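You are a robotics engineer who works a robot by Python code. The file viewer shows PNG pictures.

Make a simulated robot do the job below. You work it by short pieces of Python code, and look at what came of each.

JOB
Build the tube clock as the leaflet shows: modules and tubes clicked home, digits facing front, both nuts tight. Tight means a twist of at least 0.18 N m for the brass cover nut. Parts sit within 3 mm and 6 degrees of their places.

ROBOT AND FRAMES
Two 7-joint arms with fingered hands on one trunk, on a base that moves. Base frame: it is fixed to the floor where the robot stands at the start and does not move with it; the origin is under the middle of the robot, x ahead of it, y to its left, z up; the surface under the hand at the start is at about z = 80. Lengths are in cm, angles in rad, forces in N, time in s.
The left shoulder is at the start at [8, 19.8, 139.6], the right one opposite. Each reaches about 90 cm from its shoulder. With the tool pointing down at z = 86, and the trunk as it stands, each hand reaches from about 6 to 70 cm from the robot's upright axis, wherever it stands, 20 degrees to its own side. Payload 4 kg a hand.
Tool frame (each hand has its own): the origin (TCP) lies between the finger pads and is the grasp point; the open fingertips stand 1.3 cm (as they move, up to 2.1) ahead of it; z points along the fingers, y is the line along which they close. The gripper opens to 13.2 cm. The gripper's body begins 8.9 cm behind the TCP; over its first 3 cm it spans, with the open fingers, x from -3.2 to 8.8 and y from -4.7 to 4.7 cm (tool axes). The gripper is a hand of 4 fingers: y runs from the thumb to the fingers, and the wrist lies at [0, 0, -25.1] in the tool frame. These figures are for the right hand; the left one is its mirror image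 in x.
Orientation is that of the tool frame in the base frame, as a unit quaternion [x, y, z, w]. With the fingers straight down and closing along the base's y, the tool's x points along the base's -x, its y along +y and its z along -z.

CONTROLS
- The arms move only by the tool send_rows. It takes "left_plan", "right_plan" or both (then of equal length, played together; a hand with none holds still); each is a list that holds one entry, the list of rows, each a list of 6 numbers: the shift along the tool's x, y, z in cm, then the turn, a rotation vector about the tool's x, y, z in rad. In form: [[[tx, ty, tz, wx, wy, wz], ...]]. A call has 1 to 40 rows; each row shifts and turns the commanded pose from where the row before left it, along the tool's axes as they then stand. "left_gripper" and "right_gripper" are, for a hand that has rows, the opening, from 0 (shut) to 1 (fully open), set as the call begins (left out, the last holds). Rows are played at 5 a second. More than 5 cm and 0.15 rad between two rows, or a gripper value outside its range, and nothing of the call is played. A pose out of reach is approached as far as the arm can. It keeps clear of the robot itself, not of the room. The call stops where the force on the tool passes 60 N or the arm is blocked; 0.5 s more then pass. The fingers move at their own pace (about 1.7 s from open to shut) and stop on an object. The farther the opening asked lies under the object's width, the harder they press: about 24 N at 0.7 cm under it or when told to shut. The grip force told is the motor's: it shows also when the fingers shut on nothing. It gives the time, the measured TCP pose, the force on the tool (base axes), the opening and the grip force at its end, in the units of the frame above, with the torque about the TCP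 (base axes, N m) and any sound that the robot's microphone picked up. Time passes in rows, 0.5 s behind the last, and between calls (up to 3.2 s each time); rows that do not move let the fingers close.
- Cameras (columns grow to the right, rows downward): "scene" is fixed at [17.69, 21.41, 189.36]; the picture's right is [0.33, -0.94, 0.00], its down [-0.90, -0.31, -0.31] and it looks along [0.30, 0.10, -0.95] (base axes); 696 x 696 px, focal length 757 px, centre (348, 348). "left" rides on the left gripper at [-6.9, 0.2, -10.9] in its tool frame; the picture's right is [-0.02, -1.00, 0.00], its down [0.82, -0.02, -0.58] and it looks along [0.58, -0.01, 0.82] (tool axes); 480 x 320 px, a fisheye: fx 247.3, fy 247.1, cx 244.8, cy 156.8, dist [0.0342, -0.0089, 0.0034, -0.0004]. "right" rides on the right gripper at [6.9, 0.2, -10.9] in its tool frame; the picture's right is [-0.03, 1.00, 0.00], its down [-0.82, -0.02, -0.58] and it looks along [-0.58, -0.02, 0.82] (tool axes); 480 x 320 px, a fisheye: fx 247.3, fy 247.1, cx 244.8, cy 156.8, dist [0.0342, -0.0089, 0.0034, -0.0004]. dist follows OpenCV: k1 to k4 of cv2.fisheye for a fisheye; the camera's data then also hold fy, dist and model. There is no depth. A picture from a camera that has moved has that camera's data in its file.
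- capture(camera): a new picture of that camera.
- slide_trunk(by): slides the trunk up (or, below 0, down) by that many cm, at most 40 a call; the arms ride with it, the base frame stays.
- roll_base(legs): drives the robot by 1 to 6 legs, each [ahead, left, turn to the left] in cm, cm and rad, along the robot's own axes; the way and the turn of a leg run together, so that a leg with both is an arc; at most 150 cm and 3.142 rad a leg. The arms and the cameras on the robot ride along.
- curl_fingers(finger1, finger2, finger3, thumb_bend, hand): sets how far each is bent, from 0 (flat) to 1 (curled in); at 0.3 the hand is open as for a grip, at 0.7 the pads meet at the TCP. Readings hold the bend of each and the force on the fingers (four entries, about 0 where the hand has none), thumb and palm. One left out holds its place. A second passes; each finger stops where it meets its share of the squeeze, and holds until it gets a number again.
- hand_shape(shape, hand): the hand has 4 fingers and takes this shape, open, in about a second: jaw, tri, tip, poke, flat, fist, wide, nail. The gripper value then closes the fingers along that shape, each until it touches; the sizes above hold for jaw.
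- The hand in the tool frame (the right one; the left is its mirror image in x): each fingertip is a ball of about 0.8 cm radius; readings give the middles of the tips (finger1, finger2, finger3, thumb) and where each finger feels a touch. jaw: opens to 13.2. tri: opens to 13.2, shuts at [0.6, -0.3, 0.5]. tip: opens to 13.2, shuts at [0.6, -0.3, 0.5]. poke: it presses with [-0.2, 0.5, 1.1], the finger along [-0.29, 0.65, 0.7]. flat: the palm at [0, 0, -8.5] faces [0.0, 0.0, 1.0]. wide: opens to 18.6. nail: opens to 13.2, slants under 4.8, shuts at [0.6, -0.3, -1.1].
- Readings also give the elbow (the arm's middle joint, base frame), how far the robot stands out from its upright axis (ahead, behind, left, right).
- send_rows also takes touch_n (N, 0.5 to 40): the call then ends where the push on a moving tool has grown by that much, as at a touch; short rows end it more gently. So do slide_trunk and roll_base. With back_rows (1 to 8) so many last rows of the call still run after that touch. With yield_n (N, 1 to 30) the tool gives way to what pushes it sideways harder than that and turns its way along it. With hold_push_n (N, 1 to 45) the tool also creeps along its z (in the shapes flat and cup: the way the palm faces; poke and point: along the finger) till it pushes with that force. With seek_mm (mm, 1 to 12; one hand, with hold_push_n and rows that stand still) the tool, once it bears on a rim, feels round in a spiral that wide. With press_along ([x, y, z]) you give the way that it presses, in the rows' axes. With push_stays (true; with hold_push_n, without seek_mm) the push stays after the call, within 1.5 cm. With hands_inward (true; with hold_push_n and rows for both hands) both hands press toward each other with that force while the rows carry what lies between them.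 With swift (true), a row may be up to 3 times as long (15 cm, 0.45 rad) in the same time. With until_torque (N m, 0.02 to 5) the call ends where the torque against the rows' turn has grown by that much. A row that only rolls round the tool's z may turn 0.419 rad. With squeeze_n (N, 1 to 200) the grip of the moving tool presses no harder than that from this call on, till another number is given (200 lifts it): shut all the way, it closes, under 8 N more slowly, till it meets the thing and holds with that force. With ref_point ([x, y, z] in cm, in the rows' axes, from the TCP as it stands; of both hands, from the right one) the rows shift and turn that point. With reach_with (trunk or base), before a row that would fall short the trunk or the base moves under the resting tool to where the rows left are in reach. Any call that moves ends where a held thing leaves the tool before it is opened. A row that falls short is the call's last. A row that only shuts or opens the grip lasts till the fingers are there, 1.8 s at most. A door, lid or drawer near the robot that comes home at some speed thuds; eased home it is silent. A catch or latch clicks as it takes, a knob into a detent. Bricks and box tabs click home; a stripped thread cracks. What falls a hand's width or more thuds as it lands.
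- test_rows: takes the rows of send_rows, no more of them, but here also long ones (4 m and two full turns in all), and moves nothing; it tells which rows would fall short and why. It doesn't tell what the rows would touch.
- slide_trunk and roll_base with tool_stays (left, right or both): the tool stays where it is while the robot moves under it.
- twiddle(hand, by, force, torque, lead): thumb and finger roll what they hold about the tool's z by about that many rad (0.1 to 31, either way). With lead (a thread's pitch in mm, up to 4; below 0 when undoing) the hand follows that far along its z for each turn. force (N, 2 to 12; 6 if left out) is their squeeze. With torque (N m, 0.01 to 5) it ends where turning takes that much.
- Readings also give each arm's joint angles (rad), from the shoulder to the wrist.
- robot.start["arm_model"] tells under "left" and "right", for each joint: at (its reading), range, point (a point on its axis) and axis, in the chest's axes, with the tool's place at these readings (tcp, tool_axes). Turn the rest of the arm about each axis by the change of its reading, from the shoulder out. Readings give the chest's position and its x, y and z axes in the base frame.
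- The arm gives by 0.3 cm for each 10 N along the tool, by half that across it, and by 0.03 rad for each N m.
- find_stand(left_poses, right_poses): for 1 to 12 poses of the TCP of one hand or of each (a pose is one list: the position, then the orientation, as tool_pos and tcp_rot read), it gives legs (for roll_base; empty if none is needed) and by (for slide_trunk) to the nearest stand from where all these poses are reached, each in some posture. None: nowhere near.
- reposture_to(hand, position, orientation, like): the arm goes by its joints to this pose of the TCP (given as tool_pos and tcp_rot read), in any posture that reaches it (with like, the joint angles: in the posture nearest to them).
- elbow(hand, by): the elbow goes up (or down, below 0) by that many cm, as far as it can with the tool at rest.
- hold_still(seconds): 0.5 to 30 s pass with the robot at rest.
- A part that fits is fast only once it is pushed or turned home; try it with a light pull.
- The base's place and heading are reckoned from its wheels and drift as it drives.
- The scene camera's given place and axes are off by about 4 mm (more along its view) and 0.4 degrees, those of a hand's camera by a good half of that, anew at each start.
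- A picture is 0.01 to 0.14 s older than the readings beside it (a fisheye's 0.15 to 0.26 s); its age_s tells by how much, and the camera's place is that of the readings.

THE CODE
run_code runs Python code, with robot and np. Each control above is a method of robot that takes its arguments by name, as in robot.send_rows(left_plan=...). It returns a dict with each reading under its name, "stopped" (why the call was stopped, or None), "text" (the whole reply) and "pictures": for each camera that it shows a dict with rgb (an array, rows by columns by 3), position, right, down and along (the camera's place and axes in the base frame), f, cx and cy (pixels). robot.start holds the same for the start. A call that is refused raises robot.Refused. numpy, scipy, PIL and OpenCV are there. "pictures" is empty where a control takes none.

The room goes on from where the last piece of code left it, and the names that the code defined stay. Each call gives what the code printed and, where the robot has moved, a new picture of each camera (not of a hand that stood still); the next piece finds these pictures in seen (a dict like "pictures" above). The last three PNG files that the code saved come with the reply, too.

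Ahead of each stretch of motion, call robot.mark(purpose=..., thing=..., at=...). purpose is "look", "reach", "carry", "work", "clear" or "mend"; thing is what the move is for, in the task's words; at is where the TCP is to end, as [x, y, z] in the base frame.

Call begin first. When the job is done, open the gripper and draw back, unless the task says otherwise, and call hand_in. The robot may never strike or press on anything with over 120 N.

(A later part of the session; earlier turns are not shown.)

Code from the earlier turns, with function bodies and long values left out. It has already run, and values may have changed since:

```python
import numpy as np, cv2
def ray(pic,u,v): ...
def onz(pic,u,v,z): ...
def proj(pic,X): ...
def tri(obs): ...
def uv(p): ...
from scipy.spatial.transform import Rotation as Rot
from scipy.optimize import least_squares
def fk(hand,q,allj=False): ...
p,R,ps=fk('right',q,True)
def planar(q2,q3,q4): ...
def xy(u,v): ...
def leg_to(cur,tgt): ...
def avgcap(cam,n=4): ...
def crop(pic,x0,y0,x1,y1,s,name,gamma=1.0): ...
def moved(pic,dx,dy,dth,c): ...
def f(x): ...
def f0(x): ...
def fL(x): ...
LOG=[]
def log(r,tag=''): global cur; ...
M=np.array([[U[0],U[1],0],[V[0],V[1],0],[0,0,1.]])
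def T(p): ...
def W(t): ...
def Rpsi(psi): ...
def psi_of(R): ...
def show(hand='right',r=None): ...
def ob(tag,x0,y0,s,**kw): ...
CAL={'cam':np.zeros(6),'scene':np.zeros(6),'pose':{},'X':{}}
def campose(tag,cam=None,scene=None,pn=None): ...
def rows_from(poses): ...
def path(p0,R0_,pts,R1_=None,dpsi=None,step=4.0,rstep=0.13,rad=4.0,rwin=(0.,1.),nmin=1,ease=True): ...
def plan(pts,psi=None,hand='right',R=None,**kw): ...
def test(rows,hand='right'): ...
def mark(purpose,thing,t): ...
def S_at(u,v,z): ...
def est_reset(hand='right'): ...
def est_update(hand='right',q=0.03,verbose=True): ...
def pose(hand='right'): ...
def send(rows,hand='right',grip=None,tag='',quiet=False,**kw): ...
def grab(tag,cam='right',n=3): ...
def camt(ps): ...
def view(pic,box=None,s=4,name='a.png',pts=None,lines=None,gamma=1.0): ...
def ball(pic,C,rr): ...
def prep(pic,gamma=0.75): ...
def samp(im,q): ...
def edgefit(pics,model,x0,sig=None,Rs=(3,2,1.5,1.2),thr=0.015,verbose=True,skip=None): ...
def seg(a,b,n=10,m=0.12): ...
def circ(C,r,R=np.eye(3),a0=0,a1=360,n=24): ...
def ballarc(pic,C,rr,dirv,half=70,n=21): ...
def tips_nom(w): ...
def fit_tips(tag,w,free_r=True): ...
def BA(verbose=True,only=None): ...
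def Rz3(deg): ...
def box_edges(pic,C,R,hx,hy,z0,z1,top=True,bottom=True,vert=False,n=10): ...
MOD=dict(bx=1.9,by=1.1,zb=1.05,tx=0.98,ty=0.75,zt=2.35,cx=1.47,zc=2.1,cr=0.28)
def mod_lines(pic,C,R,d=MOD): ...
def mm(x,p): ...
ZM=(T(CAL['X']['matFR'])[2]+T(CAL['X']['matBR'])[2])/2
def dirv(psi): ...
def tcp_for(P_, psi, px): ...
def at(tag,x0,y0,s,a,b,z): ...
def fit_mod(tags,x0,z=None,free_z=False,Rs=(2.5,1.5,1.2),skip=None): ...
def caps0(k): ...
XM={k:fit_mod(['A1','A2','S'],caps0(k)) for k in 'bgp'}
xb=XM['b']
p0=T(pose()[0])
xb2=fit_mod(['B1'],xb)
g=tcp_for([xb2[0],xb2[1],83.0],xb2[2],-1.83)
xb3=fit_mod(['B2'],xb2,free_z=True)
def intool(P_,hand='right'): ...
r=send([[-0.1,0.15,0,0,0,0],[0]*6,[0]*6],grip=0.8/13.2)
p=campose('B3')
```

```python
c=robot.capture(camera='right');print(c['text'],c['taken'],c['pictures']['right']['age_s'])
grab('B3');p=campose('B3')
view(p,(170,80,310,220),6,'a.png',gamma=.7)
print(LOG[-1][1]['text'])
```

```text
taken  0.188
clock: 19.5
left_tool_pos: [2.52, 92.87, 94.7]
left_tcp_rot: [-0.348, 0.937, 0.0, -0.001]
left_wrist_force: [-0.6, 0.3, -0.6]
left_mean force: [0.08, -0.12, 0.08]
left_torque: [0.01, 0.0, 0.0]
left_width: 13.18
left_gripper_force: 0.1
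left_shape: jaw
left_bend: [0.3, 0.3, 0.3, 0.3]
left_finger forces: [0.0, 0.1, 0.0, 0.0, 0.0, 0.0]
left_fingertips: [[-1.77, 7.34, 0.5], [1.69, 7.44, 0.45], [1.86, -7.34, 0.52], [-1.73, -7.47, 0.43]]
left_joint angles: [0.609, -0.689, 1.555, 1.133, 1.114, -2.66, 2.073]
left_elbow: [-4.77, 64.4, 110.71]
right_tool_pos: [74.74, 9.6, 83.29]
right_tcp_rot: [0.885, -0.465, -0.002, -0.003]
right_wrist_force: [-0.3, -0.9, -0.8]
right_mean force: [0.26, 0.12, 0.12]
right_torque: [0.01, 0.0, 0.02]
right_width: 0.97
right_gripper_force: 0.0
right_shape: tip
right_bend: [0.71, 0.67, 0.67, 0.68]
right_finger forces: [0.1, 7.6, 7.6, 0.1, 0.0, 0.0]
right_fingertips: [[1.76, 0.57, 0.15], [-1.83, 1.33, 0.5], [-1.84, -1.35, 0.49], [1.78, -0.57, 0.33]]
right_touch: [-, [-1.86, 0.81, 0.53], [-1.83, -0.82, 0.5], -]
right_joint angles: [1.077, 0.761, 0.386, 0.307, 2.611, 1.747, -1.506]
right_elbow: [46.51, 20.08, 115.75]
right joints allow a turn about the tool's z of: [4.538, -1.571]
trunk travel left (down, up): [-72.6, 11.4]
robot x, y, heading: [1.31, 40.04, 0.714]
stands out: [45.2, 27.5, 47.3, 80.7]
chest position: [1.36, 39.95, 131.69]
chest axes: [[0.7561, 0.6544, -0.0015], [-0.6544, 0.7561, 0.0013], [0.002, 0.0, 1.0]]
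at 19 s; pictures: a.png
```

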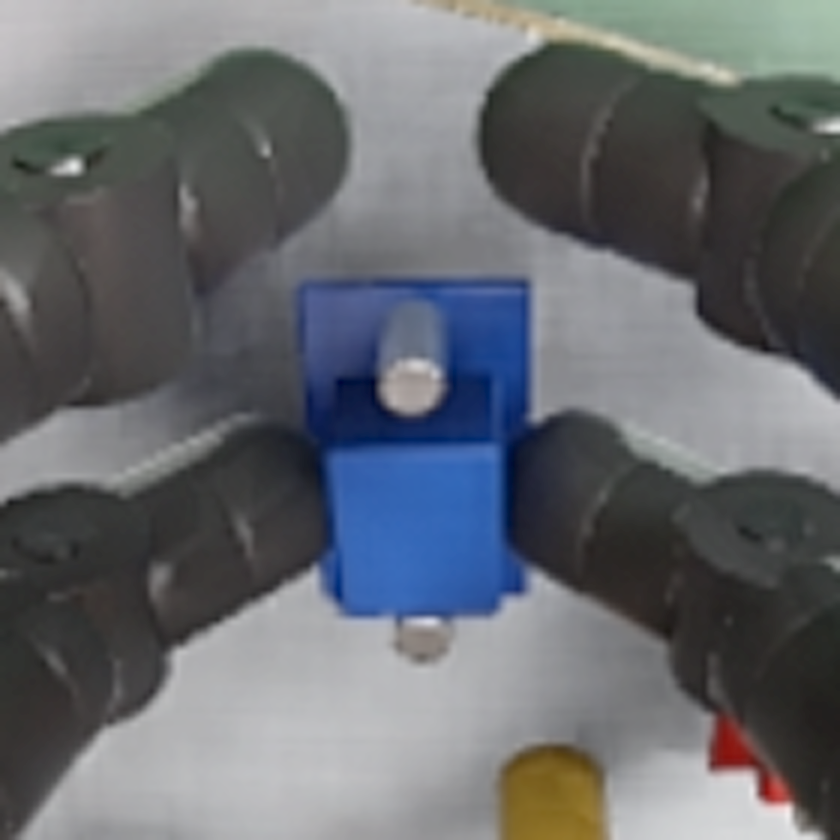

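```python
r=log(robot.hold_still(seconds=0.5));show();print(r['right_fingertips'],r['right_bend'],r.get('right_touch'))
grab('B3');p=campose('B3')
view(p,(170,80,310,220),6,'a.png',gamma=.7)
```

```text
t=20.0 uvz=[72.42 28.19 83.32] psi=17.1 tilt=[-0.4   0.08] F=[0.5 1.  0.2] Tq=[0.02 0.02 0.03] w=0.85 g=0.1 ff=[0.1, 2.0, 2.4, 0.1, 0.0, 0.0] stop=None
   q [1.077, 0.761, 0.386, 0.309, 2.611, 1.747, -1.506] elbow [ 53.9   4.4 115.8] chest z 131.69
[[1.78, 1.13, 0.5], [-1.76, 1.47, 0.6], [-1.76, -1.4, 0.61], [1.74, -1.16, 0.4]] [0.68, 0.66, 0.66, 0.68] [None, [-1.85, 0.83, 0.57], [-1.77, -0.79, 0.52], None]
at 20 s; pictures: scene, a.png
```

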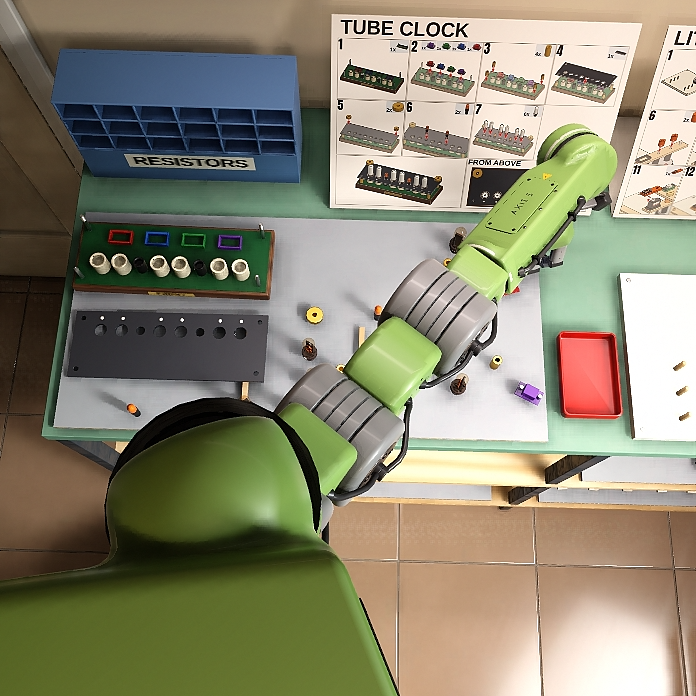

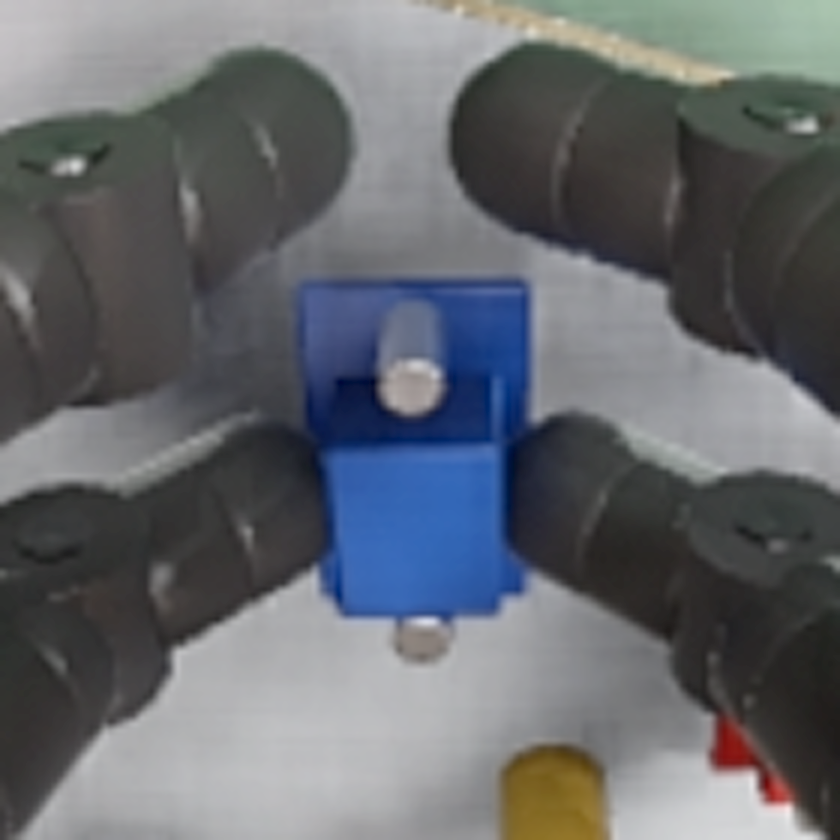

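```python
r=log(robot.curl_fingers(finger2=0.8,finger3=0.8,hand='right'));show();print(r['right_fingertips'],r['right_bend'],r.get('right_touch'))
grab('B4');p=campose('B4')
view(p,(170,80,310,220),5,'a.png',gamma=.7)
```

```text
t=20.9 uvz=[72.42 28.18 83.3 ] psi=17.1 tilt=[-0.4   0.08] F=[ 0.  -0.9 -0.8] Tq=[ 0.    0.01 -0.02] w=0.86 g=7.7 ff=[0.0, 7.6, 7.6, 0.1, 0.0, 0.0] stop=None
   q [1.077, 0.759, 0.386, 0.309, 2.611, 1.747, -1.506] elbow [ 53.9   4.4 115.8] chest z 131.69
[[1.78, 1.13, 0.5], [-1.84, 1.37, 0.63], [-1.76, -1.37, 0.68], [1.74, -1.16, 0.4]] [0.68, 0.67, 0.67, 0.68] [None, [-1.8, 0.81, 0.54], [-1.81, -0.77, 0.58], None]
at 21 s; pictures: scene, a.png
```

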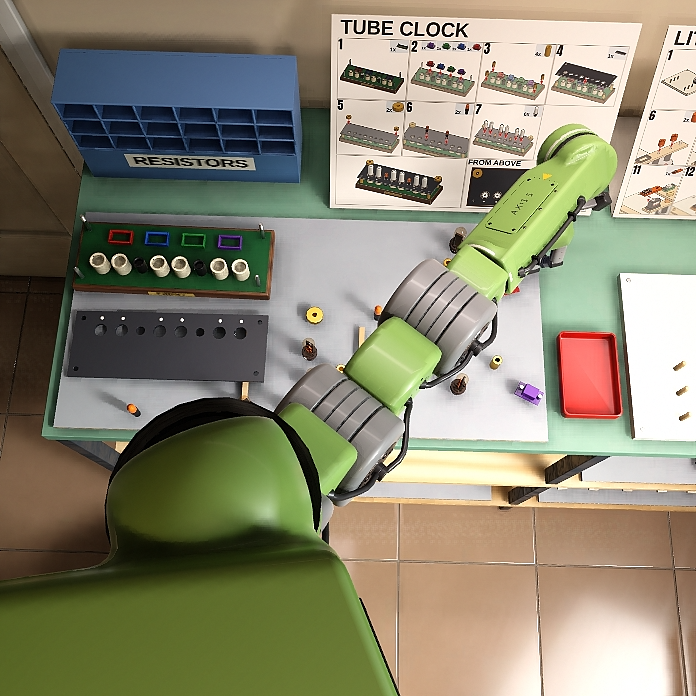

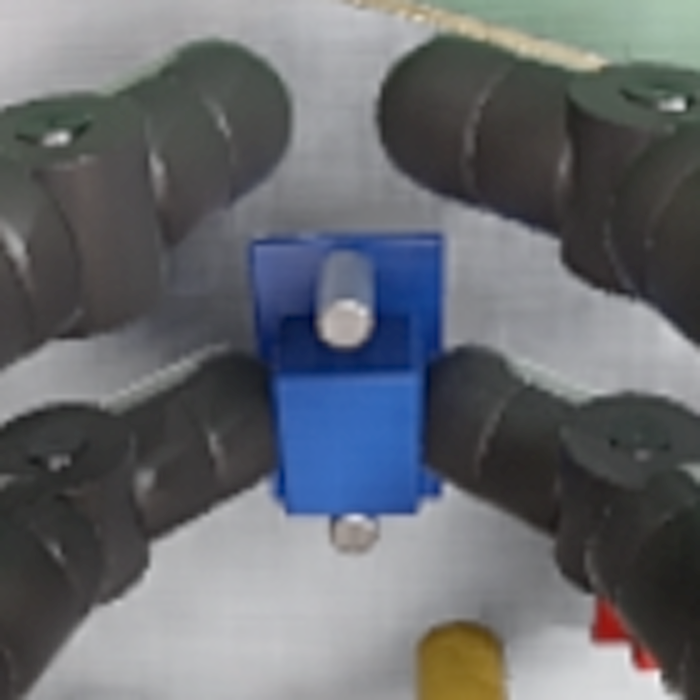

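```python
def path(p0,R0_,pts,R1_=None,dpsi=None,step=4.6,rstep=0.135,rad=4.0,rwin=(0.,1.),v0=0.9,v1=0.6,acc=1.0,nmin=1):
    P_=[np.array(p0,float)]+[np.array(p,float) for p in pts];dense=[P_[0]]
    for i in range(1,len(P_)-1):
        a,b,c=P_[i-1],P_[i],P_[i+1];la,lc=np.linalg.norm(b-a),np.linalg.norm(c-b)
        if la<1e-6 or lc<1e-6: continue
        ra=min(rad,la*0.5);rc=min(rad,lc*0.5)
        s=b+(a-b)/la*ra;e=b+(c-b)/lc*rc
        for t in np.linspace(0,1,12):dense.append((1-t)**2*s+2*t*(1-t)*b+t*t*e)
    dense.append(P_[-1]);dense=np.array(dense)
    sl=np.concatenate([[0],np.cumsum(np.linalg.norm(np.diff(dense,axis=0),axis=1))]);L=max(sl[-1],1e-6)
    if R1_ is None:R1_=R0_
    if dpsi is None: dpsi=((psi_of(R1_)-psi_of(R0_)+180)%360)-180
    rest=Rot.from_matrix((Rz3(dpsi)@R0_).T@R1_).as_rotvec();tot=abs(np.radians(dpsi))+np.linalg.norm(rest)
    ss=np.linspace(0,1,800);fr=np.clip((ss-rwin[0])/(rwin[1]-rwin[0]),0,1);sm=(ss[1:]+ss[:-1])/2*L
    vel=np.minimum(step,np.minimum(np.sqrt(v0**2+2*acc*sm),np.sqrt(v1**2+2*0.5*acc*(L-sm))))
    cost=np.concatenate([[0],np.cumsum(np.maximum(np.diff(ss)*L/vel,np.diff(fr)*tot/rstep))])
    n=max(nmin,int(np.ceil(cost[-1]-1e-6)))
    si=np.interp(np.arange(1,n+1)/n*cost[-1],cost,ss);si[-1]=1
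    out=[(P_[0],R0_)]
    for s in si:
        p=np.array([np.interp(s*L,sl,dense[:,k]) for k in range(3)]);f=np.interp(s,ss,fr)
        out.append((p,Rz3(dpsi*f)@R0_@Rot.from_rotvec(rest*f).as_matrix()))
    return out
def box_hit(pic,Pw,C,R,lo,hi):
    o=R.T@(pic['position']-C);d=(np.atleast_2d(Pw)-C)@R-o
    with np.errstate(divide='ignore',invalid='ignore'):
        t0=(np.array(lo)-o)/d;t1=(np.array(hi)-o)/d
    tn=np.minimum(t0,t1).max(1);tf=np.maximum(t0,t1).min(1)
    return (tn<tf)&(tn<0.999)
def mod_lines(pic,C,R,d=MOD):
    Lb=box_edges(pic,C,R,d['bx'],d['by'],0,d['zb'],bottom=False)
    cl=R.T@(pic['position']-C)
    if cl[0]/cl[2]>0.4:Lb.pop(2)
    elif cl[0]/cl[2]<-0.4:Lb.pop(0)
    L=Lb+box_edges(pic,C,R,d['tx'],d['ty'],0,d['zt'],bottom=False)
    for s in(-1,1):L.append(circ(C+R@[s*d['cx'],0,d['zc']],d['cr'],R,n=14))
    return L
CY=-1.55
sock=lambda i:T(CAL['X']['mred'])+dirv(CY)*5.6*i
s1=sock(1);p0=T(pose()[0]);h=s1+1.85*dirv(CY);h[2]=88.8
rows=plan([p0+[0,0,10],[h[0],h[1],93.5],h],psi=CY,rwin=(.15,.7),rad=6);print(len(rows));test(rows)
mark('carry','blue module',h)
r=send(rows);print(r['right_fingertips'],r.get('right_touch'))
grab('B5');p=campose('B5')
view(p,(130,40,350,280),5,'a.png',gamma=.7,pts=[CAL['X'][k] for k in CAL['X']])
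```

```text
20
test: every row is in reach
right fingertips at the last pose, as now bent (base frame): [[58.1, 60.4, 88.2], [56.9, 63.9, 88.1], [59.5, 64.6, 88.1], [60.4, 61.1, 88.2]]
t=26.0 uvz=[17.06 28.72 88.7 ] psi=-1.8 tilt=[ 0.16 -0.03] F=[-0.  -0.1 -0.4] Tq=[-0.03 -0.    0.01] w=0.88 g=7.6 ff=[0.1, 7.4, 7.4, 0.0, 0.1, 0.1] stop=None
   q [0.017, 0.197, 0.85, 0.773, 2.306, 2.292, -0.414] elbow [2.850e+01 1.000e-01 1.095e+02] chest z 131.66
   >> right joints allow a turn about the tool's z of: [3.665, -2.793]
   meas-cmd [-0.17 -0.05 -0.1 ] [-0.03 -0.16 -0.26]
[[1.78, 1.13, 0.5], [-1.85, 1.29, 0.48], [-1.76, -1.37, 0.68], [1.74, -1.16, 0.4]] [None, [-1.82, 0.74, 0.55], [-1.74, -0.84, 0.58], None]
at 26 s; pictures: scene, right, a.png
```

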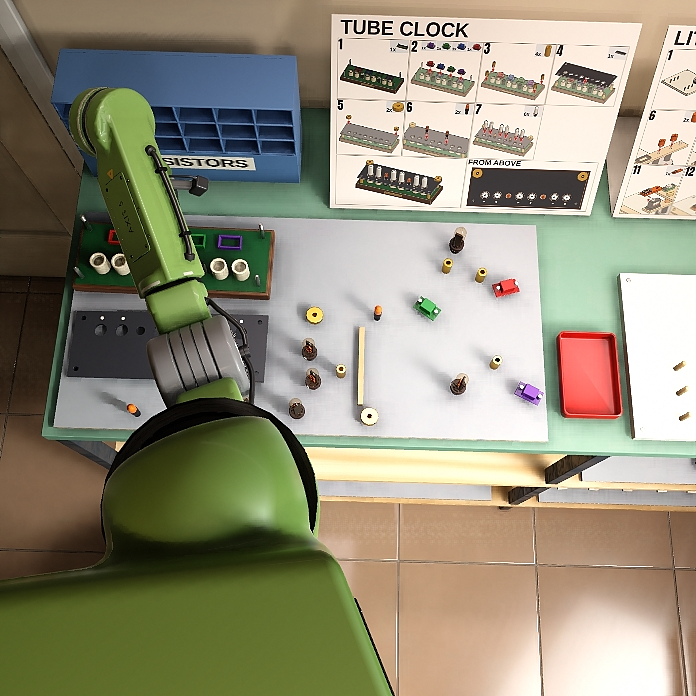

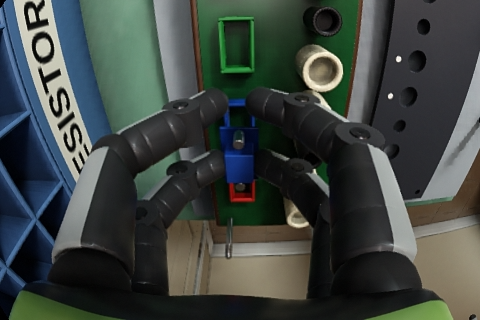

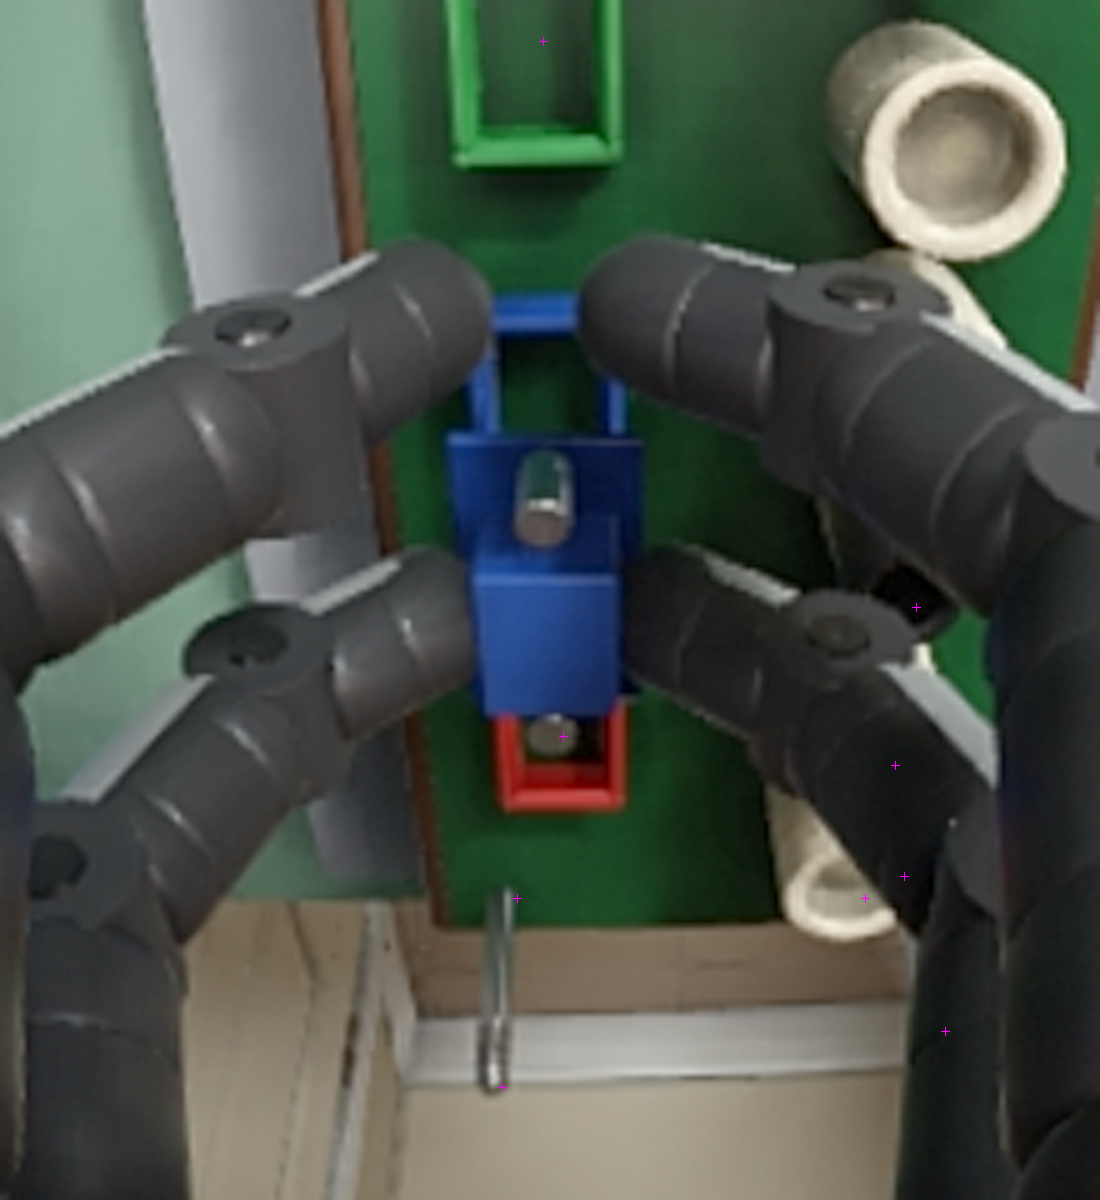

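```python
def on_tool_plane(tag,u,v,ax,val):
    p=campose(tag,pn=np.zeros(6));o=p['tool_R'].T@(p['position']-p['tool_pos']);d=p['tool_R'].T@ray(p,u,v);return o+d*(val-o[ax])/d[ax]
print('discs',on_tool_plane('B5',302,98.5,0,2.7).round(2),on_tool_plane('B5',357,133,0,2.9).round(2),on_tool_plane('B5',130+838/5,40+635/5,0,-0.9).round(2),on_tool_plane('B5',130+60/5,40+865/5,0,-0.7).round(2))
print('w4',on_tool_plane('A1',1005/3,303/3,0,2.7).round(2),on_tool_plane('A1',1167/3,412/3,0,2.9).round(2))
print('open',on_tool_plane('R0',1182/3,326/3,0,2.7).round(2),on_tool_plane('R0',1238/3,440/3,0,2.9).round(2))
```

```text
discs [ 2.7   2.81 -1.11] [ 2.9   3.92 -4.38] [-0.9   2.95 -1.13] [-0.7  -3.88 -4.32]
w4 [ 2.7   4.22 -1.31] [ 2.9   4.98 -4.63]
open [ 2.7   6.89 -1.64] [ 2.9   5.61 -5.02]
at 26 s; pictures: none, as the robot has not moved
```

```python
def chain(t):
    s=np.sign(t[1]);y=abs(t[1]);ys=[0.5,1.25,2.83,7.4]
    return np.array([[t[0],t[1],t[2]],[t[0],s*np.interp(y,ys,[2.2,2.85,4.22,6.89]),np.interp(y,ys,[-1.05,-1.12,-1.31,-1.64])],[t[0],s*np.interp(y,ys,[3.4,3.9,4.98,5.61]),np.interp(y,ys,[-4.25,-4.35,-4.63,-5.02])],[t[0],s*3.3,-9.]])
def finger_mask(pic,grow=0.12):
    m=np.zeros((320,480),np.uint8)
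    if pic.get('tool_pos') is None:return None
    tips=pic.get('tips');tips=tips_nom(13.2) if tips is None else tips
    for t in tips:
        c=chain(t)
        for (a,b),(r0,r1) in zip(zip(c[:-1],c[1:]),[(.82,1.0),(1.05,1.15),(1.25,1.3)]):
            for f in np.linspace(0,1,8):
                q=proj(pic,ball(pic,pic['tool_pos']+pic['tool_R']@(a+f*(b-a)),r0+f*(r1-r0)+grow));cv2.fillPoly(m,[np.round(q).astype(np.int32)],1)
    m[278:]=1;return m.astype(bool)
def mk_skip(extra=None):
    cache={}
    def sk(p,Q):
        if p.get('tool_pos') is None:return np.zeros(len(Q),bool)
        if id(p) not in cache:
            m=finger_mask(p)
            if extra is not None:m=m|extra(p)
            cache[id(p)]=m
        m=cache[id(p)];q=np.clip(np.round(Q).astype(int),0,[479,319]);return m[q[:,1],q[:,0]]
    return sk
def hull_mask(p,Pw,grow=2):
    m=np.zeros((320,480),np.uint8);cv2.fillConvexPoly(m,cv2.convexHull(np.round(proj(p,Pw)).astype(np.int32)),1)
    return cv2.dilate(m,np.ones((2*grow+1,2*grow+1),np.uint8)).astype(bool)
def corners(C,R,hx,hy,z0,z1): return np.array([C+R@[a*hx,b*hy,z] for a in(-1,1) for b in(-1,1) for z in(z0,z1)])
# module in hand (tool frame): x,y,z of its foot, rotation vector
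FLIP=np.diag([1.,-1,-1])
def held(p,x): return p['tool_pos']+p['tool_R']@np.array(x[:3]),p['tool_R']@FLIP@Rot.from_rotvec(np.radians(x[3:6])).as_matrix()
def fit_held(tag,x0,sig=[.5,.5,.1,2,4,5],**kw):
    p=campose(tag,pn=np.zeros(6));return edgefit([p],lambda x,pp:mod_lines(pp,*held(pp,x)),x0,sig=sig,**kw)
# refine module dims with the closer views
keys=list(MOD)
def mm2(x,p): return mod_lines(p,W([x[0],x[1],ZM]),M.T@Rz3(x[2]),dict(zip(keys,x[3:])))
xx=edgefit([campose(t) for t in('A1','A2','S')],mm2,list(XM['g'][:3])+[MOD[k] for k in keys],sig=[1,1,5]+[.2]*9,Rs=(1.5,1.2,1.2))
xx=edgefit([campose(t) for t in('A1','A2','S')],mm2,list(XM['p'][:3])+[MOD[k] for k in keys],sig=[1,1,5]+[.2]*9,Rs=(1.5,1.2,1.2))
MOD.update(bx=1.9,by=1.1,zb=1.12,tx=1.0,ty=0.8,zt=2.55,cx=1.48,zc=2.25,cr=0.28)
xh4=fit_held('B4',[-1.85,0,2.5,0,0,0]);xh=fit_held('B5',xh4)
CL=dict(k=[-10.6,-7.4,-1.6,1.6,7.4,10.6],l=[-4.5,4.5],m=[-8.4,-2.8,2.8,8.4])
cd=dict(yk=-2.25,zk=2.6,rk=1.25,ri=0.85,ym=2.75,zm=0.8,mx=1.8,my=1.0,sk=1.0,sm=1.0);ck=list(cd)
def clock_lines(p,x,d=None,mods=range(4),socks=range(6),inner=True):
    d=d or cd;C=W([x[0],x[1],x[3]]);R=M.T@Rz3(x[2]);L=[]
    for i in socks:
        c=C+R@[CL['k'][i]*d['sk'],d['yk'],d['zk']];L.append(circ(c,d['rk'],R,n=24))
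    for i in mods:
        c=C+R@[CL['m'][i]*d['sm'],d['ym'],0];cl=R.T@(p['position']-c);E=box_edges(p,c,R,d['mx'],d['my'],0,d['zm'],bottom=False)
        vis=[cl[0]>d['mx'],cl[1]>d['my'],cl[0]<-d['mx'],cl[1]<-d['my']];Eb=box_edges(p,c,R,d['mx'],d['my'],0,0.0,bottom=False)
        L+= [ (eb if v_ else e) for e,eb,v_ in zip(E,Eb,vis)]
    return L
def held_mask(xh): 
    def f(p):
        if abs(p['tool_pos']-pose()[0]).max()>1:return np.zeros((320,480),bool)
        C,R=held(p,xh);return hull_mask(p,np.vstack([corners(C,R,1.9,1.1,0.9,1.15),corners(C,R,1.8,.8,1,2.55)]))
    return f
c0=(T(CAL['X']['k1'])+T(CAL['X']['k6']))/2+2.25*dirv(CY+90)
pB=campose('B5')
xc=edgefit([pB],lambda x,p:clock_lines(p,x),[c0[0],c0[1],CY,83.33],sig=[.5,.5,1,.2],Rs=(4,3,2,1.5),skip=mk_skip(held_mask(xh)))
view(pB,(190,0,360,230),6,'a.png',gamma=.7,lines=clock_lines(pB,xc)+[(l,(255,255,0)) for l in mod_lines(pB,*held(pB,xh))])
```

```text
fit [ 56.882  18.91  -35.212   1.892   1.13    1.159   1.016   0.769   2.555
   1.503   2.286   0.297] n 285 / 304 med 0.17
fit [ 71.649   5.886 -27.32    1.894   1.112   1.136   0.96    0.775   2.545
   1.467   2.261   0.276] n 302 / 324 med 0.15
fit [-2.226  0.046  2.918 -0.428  1.818  0.824] n 85 / 98 med 0.23
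fit [-2.372  0.186  3.035 -4.373  3.053  0.876] n 87 / 98 med 0.2
fit [18.362 26.071 -1.58  83.45 ] n 74 / 304 med 0.28
at 26 s; pictures: a.png
```

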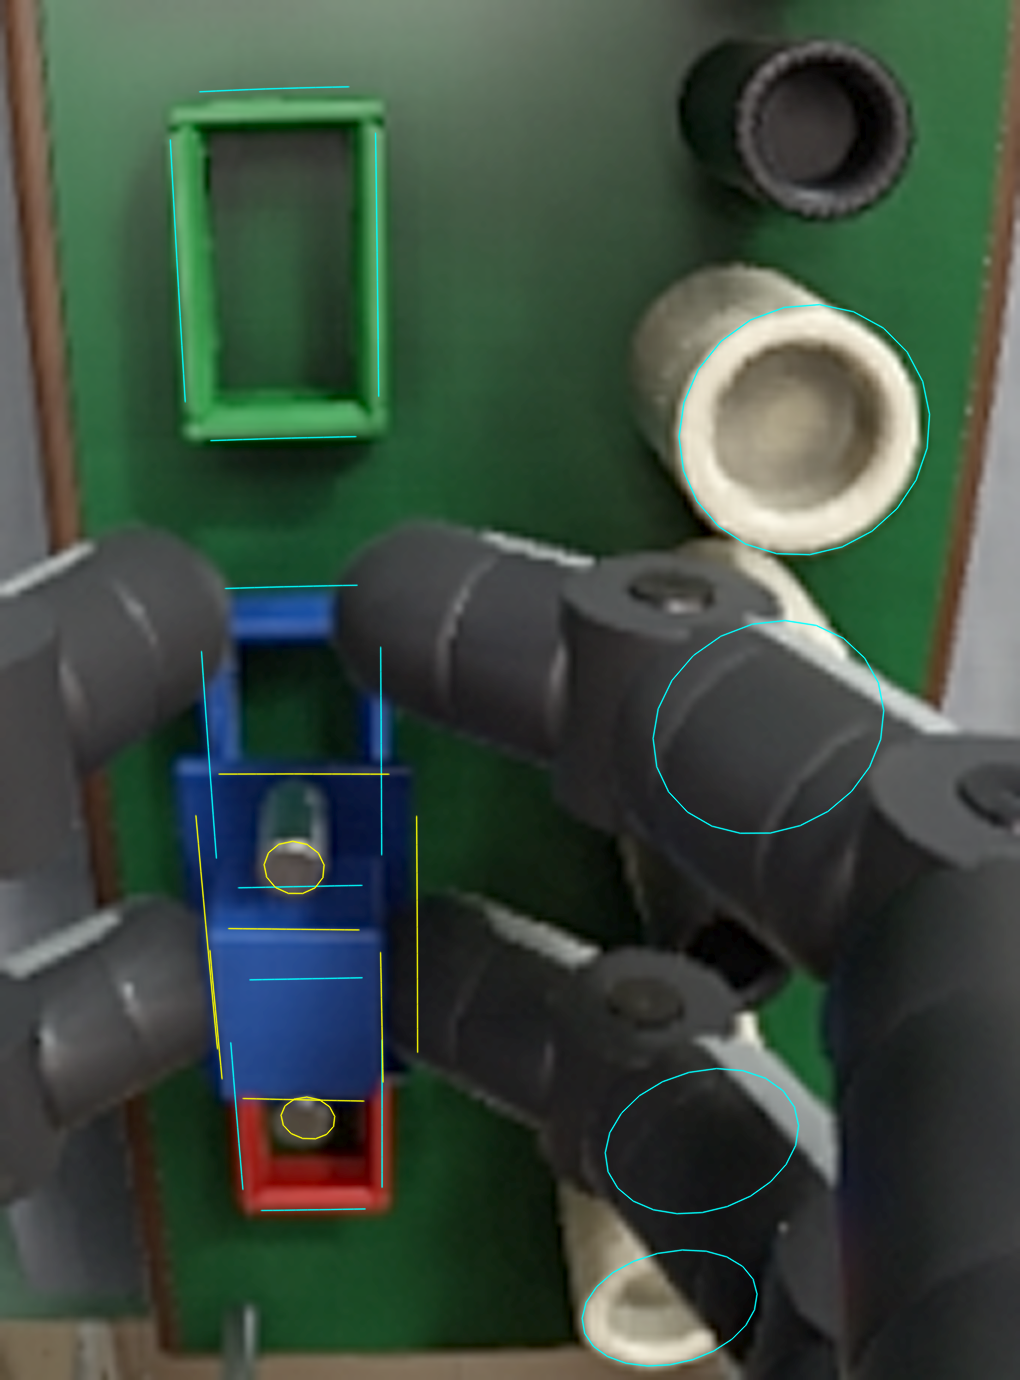

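```python
pS=campose('S');pR2=campose('R2')
def cm(x,p): return clock_lines(p,x[:4],dict(zip(ck,x[4:])))
cd.update(rk=1.2,mx=1.7,my=1.03)
x0=[*xc[:3],83.33]+[cd[k] for k in ck]
xs=edgefit([pS],cm,x0,sig=[.5,.5,1,.003]+[.2,.003,.1,.1,.2,.003,.1,.1,.03,.03],Rs=(2,1.5,1,1));print(dict(zip(ck,xs[4:].round(3))))
x0=[*xc[:3],83.33]+list(xs[4:])
xb_=edgefit([pB],cm,x0,sig=[.5,.5,1,.3]+[.1,.1,.1,.1,.003,.003,.1,.1,.0003,.0003],Rs=(3,2,1.5,1.2),skip=mk_skip(held_mask([-1.85,0,2.5,0,0,0])));print(dict(zip(ck,xb_[4:].round(3))))
def pnp_held(tag,pts3,px,x0,sig):
    p=campose(tag,pn=np.zeros(6))
    def f(x):
        C,R=held(p,x);return np.concatenate([((proj(p,C+np.array(pts3)@R.T)-px)/0.4).ravel(),(x-np.array(x0))/sig])
    s=least_squares(f,x0);print('held',s.x.round(2),'res',(s.fun[:-6]*.4).round(1));return s.x
d=MOD;P3=[[d['bx'],d['by'],d['zb']],[d['bx'],-d['by'],d['zb']],[d['tx'],d['ty'],d['zt']],[d['tx'],-d['ty'],d['zt']],[-d['tx'],d['ty'],d['zt']],[-d['tx'],-d['ty'],d['zt']],[d['cx'],0,d['zc']],[-d['cx'],0,d['zc']]]
px=np.array([(178,763),(411,768),(209,934),(386,934),(224,1100),(384,1101),(295,869),(307,1120)])/6-.5+[190,0]
xh=pnp_held('B5',P3,px,[-1.85,0,2.52,0,0,0],[.5,.5,.06,1.5,3,5])
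view(pB,(190,0,360,230),6,'a.png',gamma=.7,lines=cm(xb_,pB)+[(l,(255,255,0)) for l in mod_lines(pB,*held(pB,xh))])
view(pS,(60,205,285,310),6,'b.png',lines=cm(xs,pS))
```

```text
fit [18.048 26.07  -1.577 83.33  -2.3    2.6    1.221  0.85   2.799  0.8
  1.734  0.871  1.001  1.001] n 284 / 304 med 0.14
{'yk': np.float64(-2.3), 'zk': np.float64(2.6), 'rk': np.float64(1.221), 'ri': np.float64(0.85), 'ym': np.float64(2.799), 'zm': np.float64(0.8), 'mx': np.float64(1.734), 'my': np.float64(0.871), 'sk': np.float64(1.001), 'sm': np.float64(1.001)}
fit [18.31  26.071 -1.547 83.471 -2.209  2.497  1.214  0.85   2.799  0.8
  1.728  0.947  1.001  1.001] n 84 / 304 med 0.11
{'yk': np.float64(-2.209), 'zk': np.float64(2.497), 'rk': np.float64(1.214), 'ri': np.float64(0.85), 'ym': np.float64(2.799), 'zm': np.float64(0.8), 'mx': np.float64(1.728), 'my': np.float64(0.947), 'sk': np.float64(1.001), 'sm': np.float64(1.001)}
held [-1.9   0.04  2.59 -0.36 -0.62 -0.11] res [ 0.2  0.8  0.7 -0.7 -0.5  0.1  0.2 -0.3 -0.6  0.5  0.4  0.   0.   0.
 -0.3 -0.4]
at 26 s; pictures: a.png, b.png
```

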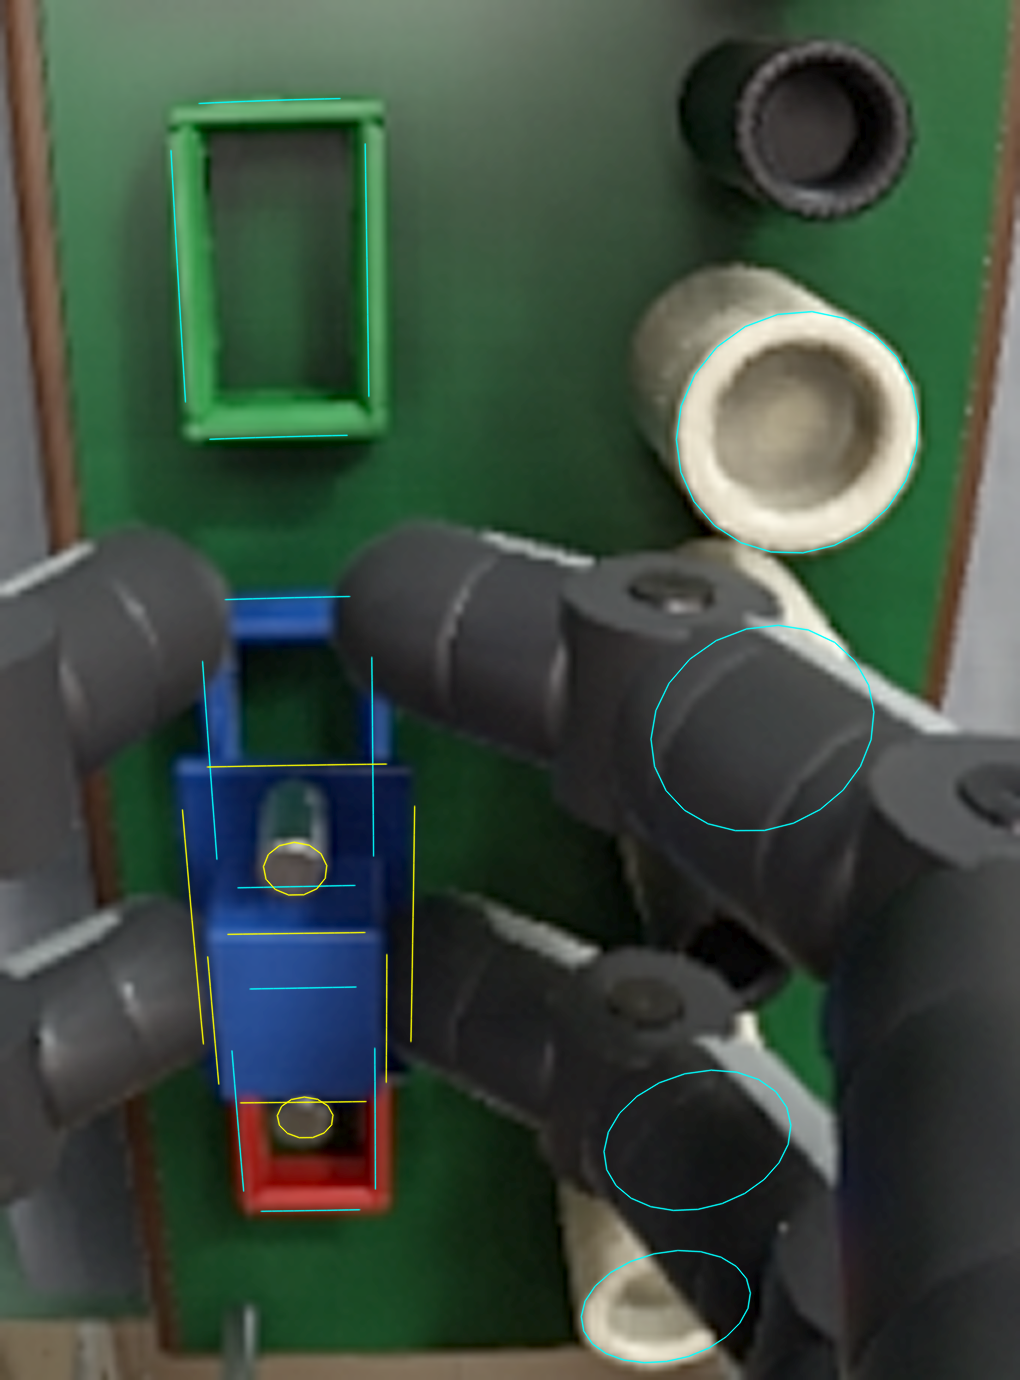

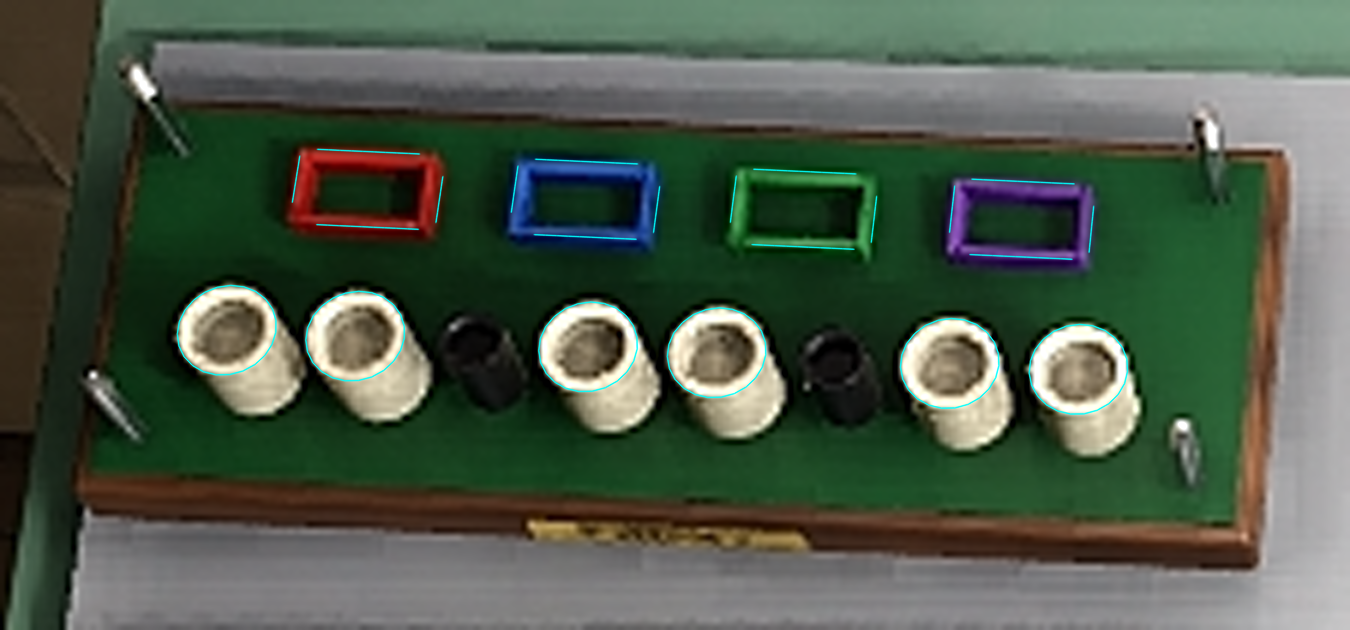

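```python
def clock_lines(p,x,d=None,mods=range(4),socks=range(6),inner=False):
    d=d or cd;C=W([x[0],x[1],x[3]]);R=M.T@Rz3(x[2]);L=[]
    for i in socks:
        c=C+R@[CL['k'][i],d['yk'],d['zk']];L.append(circ(c,d['rk'],R,n=24))
    for i in mods:
        c=C+R@[CL['m'][i],d['ym'],0];cl=R.T@(p['position']-c);E=box_edges(p,c,R,d['mx'],d['my'],0,d['zm'],bottom=False)
        vis=[cl[0]>d['mx']+1.5,cl[1]>d['my']+1.5,cl[0]<-d['mx']-1.5,cl[1]<-d['my']-1.5]
        L+=[e for e,v_ in zip(E,vis) if not v_]
    return L
cd.update(yk=-2.25,zk=2.6,rk=1.21,ym=2.7,zm=0.8,mx=1.73,my=1.04)
x0=[18.31,26.07,-1.55,83.45]+[cd[k] for k in ck]
xb_=edgefit([pB],cm,x0,sig=[.5,.5,1,.3]+[.1,.1,.02,.1,.003,.003,.05,.05,.0003,.0003],Rs=(1.5,1.2,1.2),skip=mk_skip(held_mask(xh)));print(dict(zip(ck,xb_[4:].round(3))))
cd.update(dict(zip(ck,xb_[4:])));XC=xb_[:4].copy()
def cpt(xc,X,Y,Z): return np.array([xc[0],xc[1],xc[3]])+Rz3(xc[2])@[X,Y,Z]
def place_pose(foot,psi_obj,xh):
    """tool pose (table coords, world R) that puts the held thing's foot there, hand upright"""
    psi=psi_obj-xh[5];R=Rpsi(psi);return np.array(foot)-M@R@np.array(xh[:3]),psi
g,ps_=place_pose(cpt(XC,CL['m'][1],cd['ym'],0),XC[2],xh);print(g,ps_,T(pose()[0]))
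mark('carry','blue module',g)
r=send(plan([g+[0,0,1.6],g-[0,0,0.45]],psi=ps_,step=0.5,v0=.5,v1=.3,rad=0.6,rwin=(0,.35)),touch_n=8);print(r['right_fingertips'],r.get('right_touch'))
grab('B6');p=campose('B6');view(p,(190,20,330,230),5,'a.png',gamma=.6,lines=clock_lines(p,XC))
```

```text
fit [18.33  26.085 -1.591 83.507 -2.213  2.497  1.207  0.85   2.7    0.8
  1.735  1.032  1.     1.   ] n 80 / 284 med 0.11
{'yk': np.float64(-2.213), 'zk': np.float64(2.497), 'rk': np.float64(1.207), 'ri': np.float64(0.85), 'ym': np.float64(2.7), 'zm': np.float64(0.8), 'mx': np.float64(1.735), 'my': np.float64(1.032), 'sk': np.float64(1.0), 'sm': np.float64(1.0)}
[17.5052676  28.84852061 86.09948944] -1.4799863147390029 [17.18509996 28.76138105 88.77822847]
t=28.1 uvz=[17.44 29.04 86.41] psi=-1.8 tilt=[-0.09 -0.07] F=[-0.4 -0.3  2.2] Tq=[-0.02  0.04 -0.01] w=0.88 g=7.8 ff=[0.1, 8.4, 7.7, 0.0, 0.0, 0.0] stop=stopped in row 7 (right hand): the force on the tool changed by as much as was asked; the commanded pose now lies on the row's line, as far along as the tool got
   q [0.028, 0.211, 0.778, 0.784, 2.358, 2.213, -0.374] elbow [ 29.3   0.3 108.9] chest z 131.65
   >> right joints allow a turn about the tool's z of: [3.491, -2.793] | stopped in row 7 (right hand): the force on the tool changed by as much as was asked; the commanded pose now lies on the row's line, as far along as the tool got
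[[1.78, 1.13, 0.5], [-1.83, 1.41, 0.46], [-1.82, -1.26, 0.58], [1.74, -1.16, 0.4]] [None, [-1.85, 0.95, 0.44], [-1.75, -0.7, 0.53], None]
at 28 s; pictures: scene, right, a.png
```

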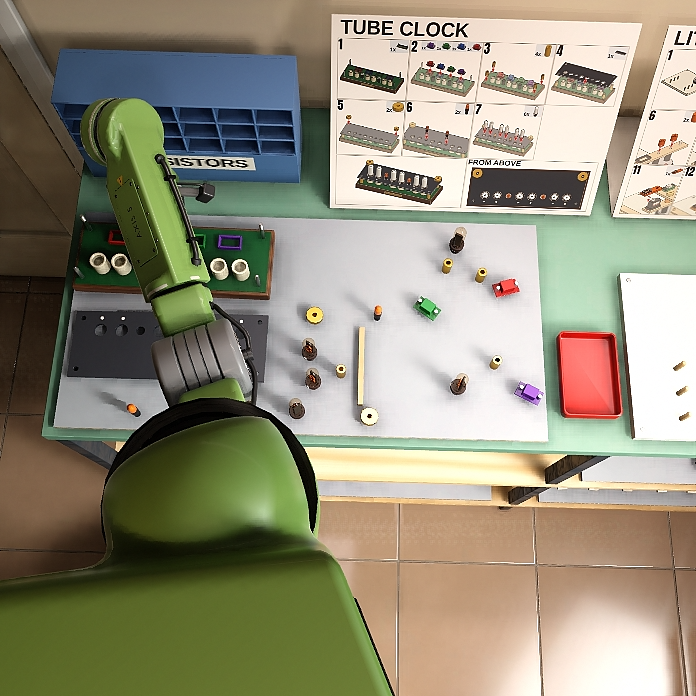

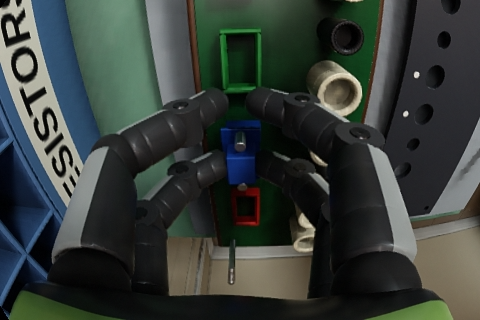

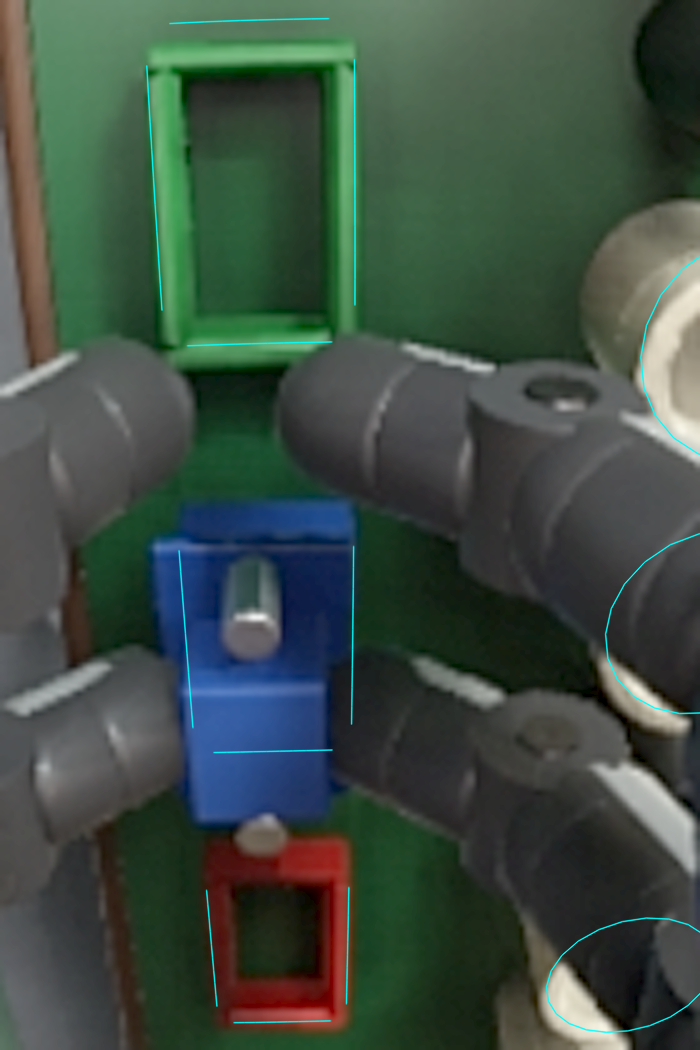

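```python
def fit_clock(tag,x0=None,mask=None,Rs=(5,3,2,1.5,1.2),**kw):
    p=campose(tag);return edgefit([p],lambda x,pp:clock_lines(pp,x,**kw),XC if x0 is None else x0,sig=[.5,.5,1,.3],Rs=Rs,skip=mk_skip(mask))
p=campose('B6')
xc6=fit_clock('B6',XC+[-.2,0,0,0],held_mask(xh))
px=np.array([(153,541),(353,543),(180,686),(331,685),(192,823),(329,822),(251,637),(262,835)])/5-.5+[190,20]
xh6=pnp_held('B6',P3,px,xh,[.5,.5,.1,3,4,5])
C,R=held(p,xh6);print('foot rel socket',(Rz3(-xc6[2])@(T(C)-cpt(xc6,CL['m'][1],cd['ym'],0))).round(2))
view(p,(200,90,290,200),10,'a.png',gamma=.55,lines=clock_lines(p,xc6)+[(l,(255,255,0)) for l in mod_lines(p,C,R)])
```

```text
Traceback (most recent call last):
  File "code35", line 5, in <module>
    xc6=fit_clock('B6',XC+[-.2,0,0,0],held_mask(xh))
  File "code35", line 3, in fit_clock
    p=campose(tag);return edgefit([p],lambda x,pp:clock_lines(pp,x,**kw),XC if x0 is None else x0,sig=[.5,.5,1,.3],Rs=Rs,skip=mk_skip(mask))
                          ~~~~~~~^^^^^^^^^^^^^^^^^^^^^^^^^^^^^^^^^^^^^^^^^^^^^^^^^^^^^^^^^^^^^^^^^^^^^^^^^^^^^^^^^^^^^^^^^^^^^^^^^^^^^^^^^^^
  File "code19", line 31, in edgefit
    s_=least_squares(f,x,loss='cauchy',f_scale=0.4);x=s_.x
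  File "code19", line 28, in f
    Q=np.concatenate([np.atleast_2d(proj(p,L)) for L in model(x,p)]);r.append(((Q-Tq)*N).sum(1)*w)
                                                                                ~^~~
ValueError: operands could not be broadcast together with shapes (274,2) (284,2)
at 28 s; pictures: none, as the robot has not moved
```

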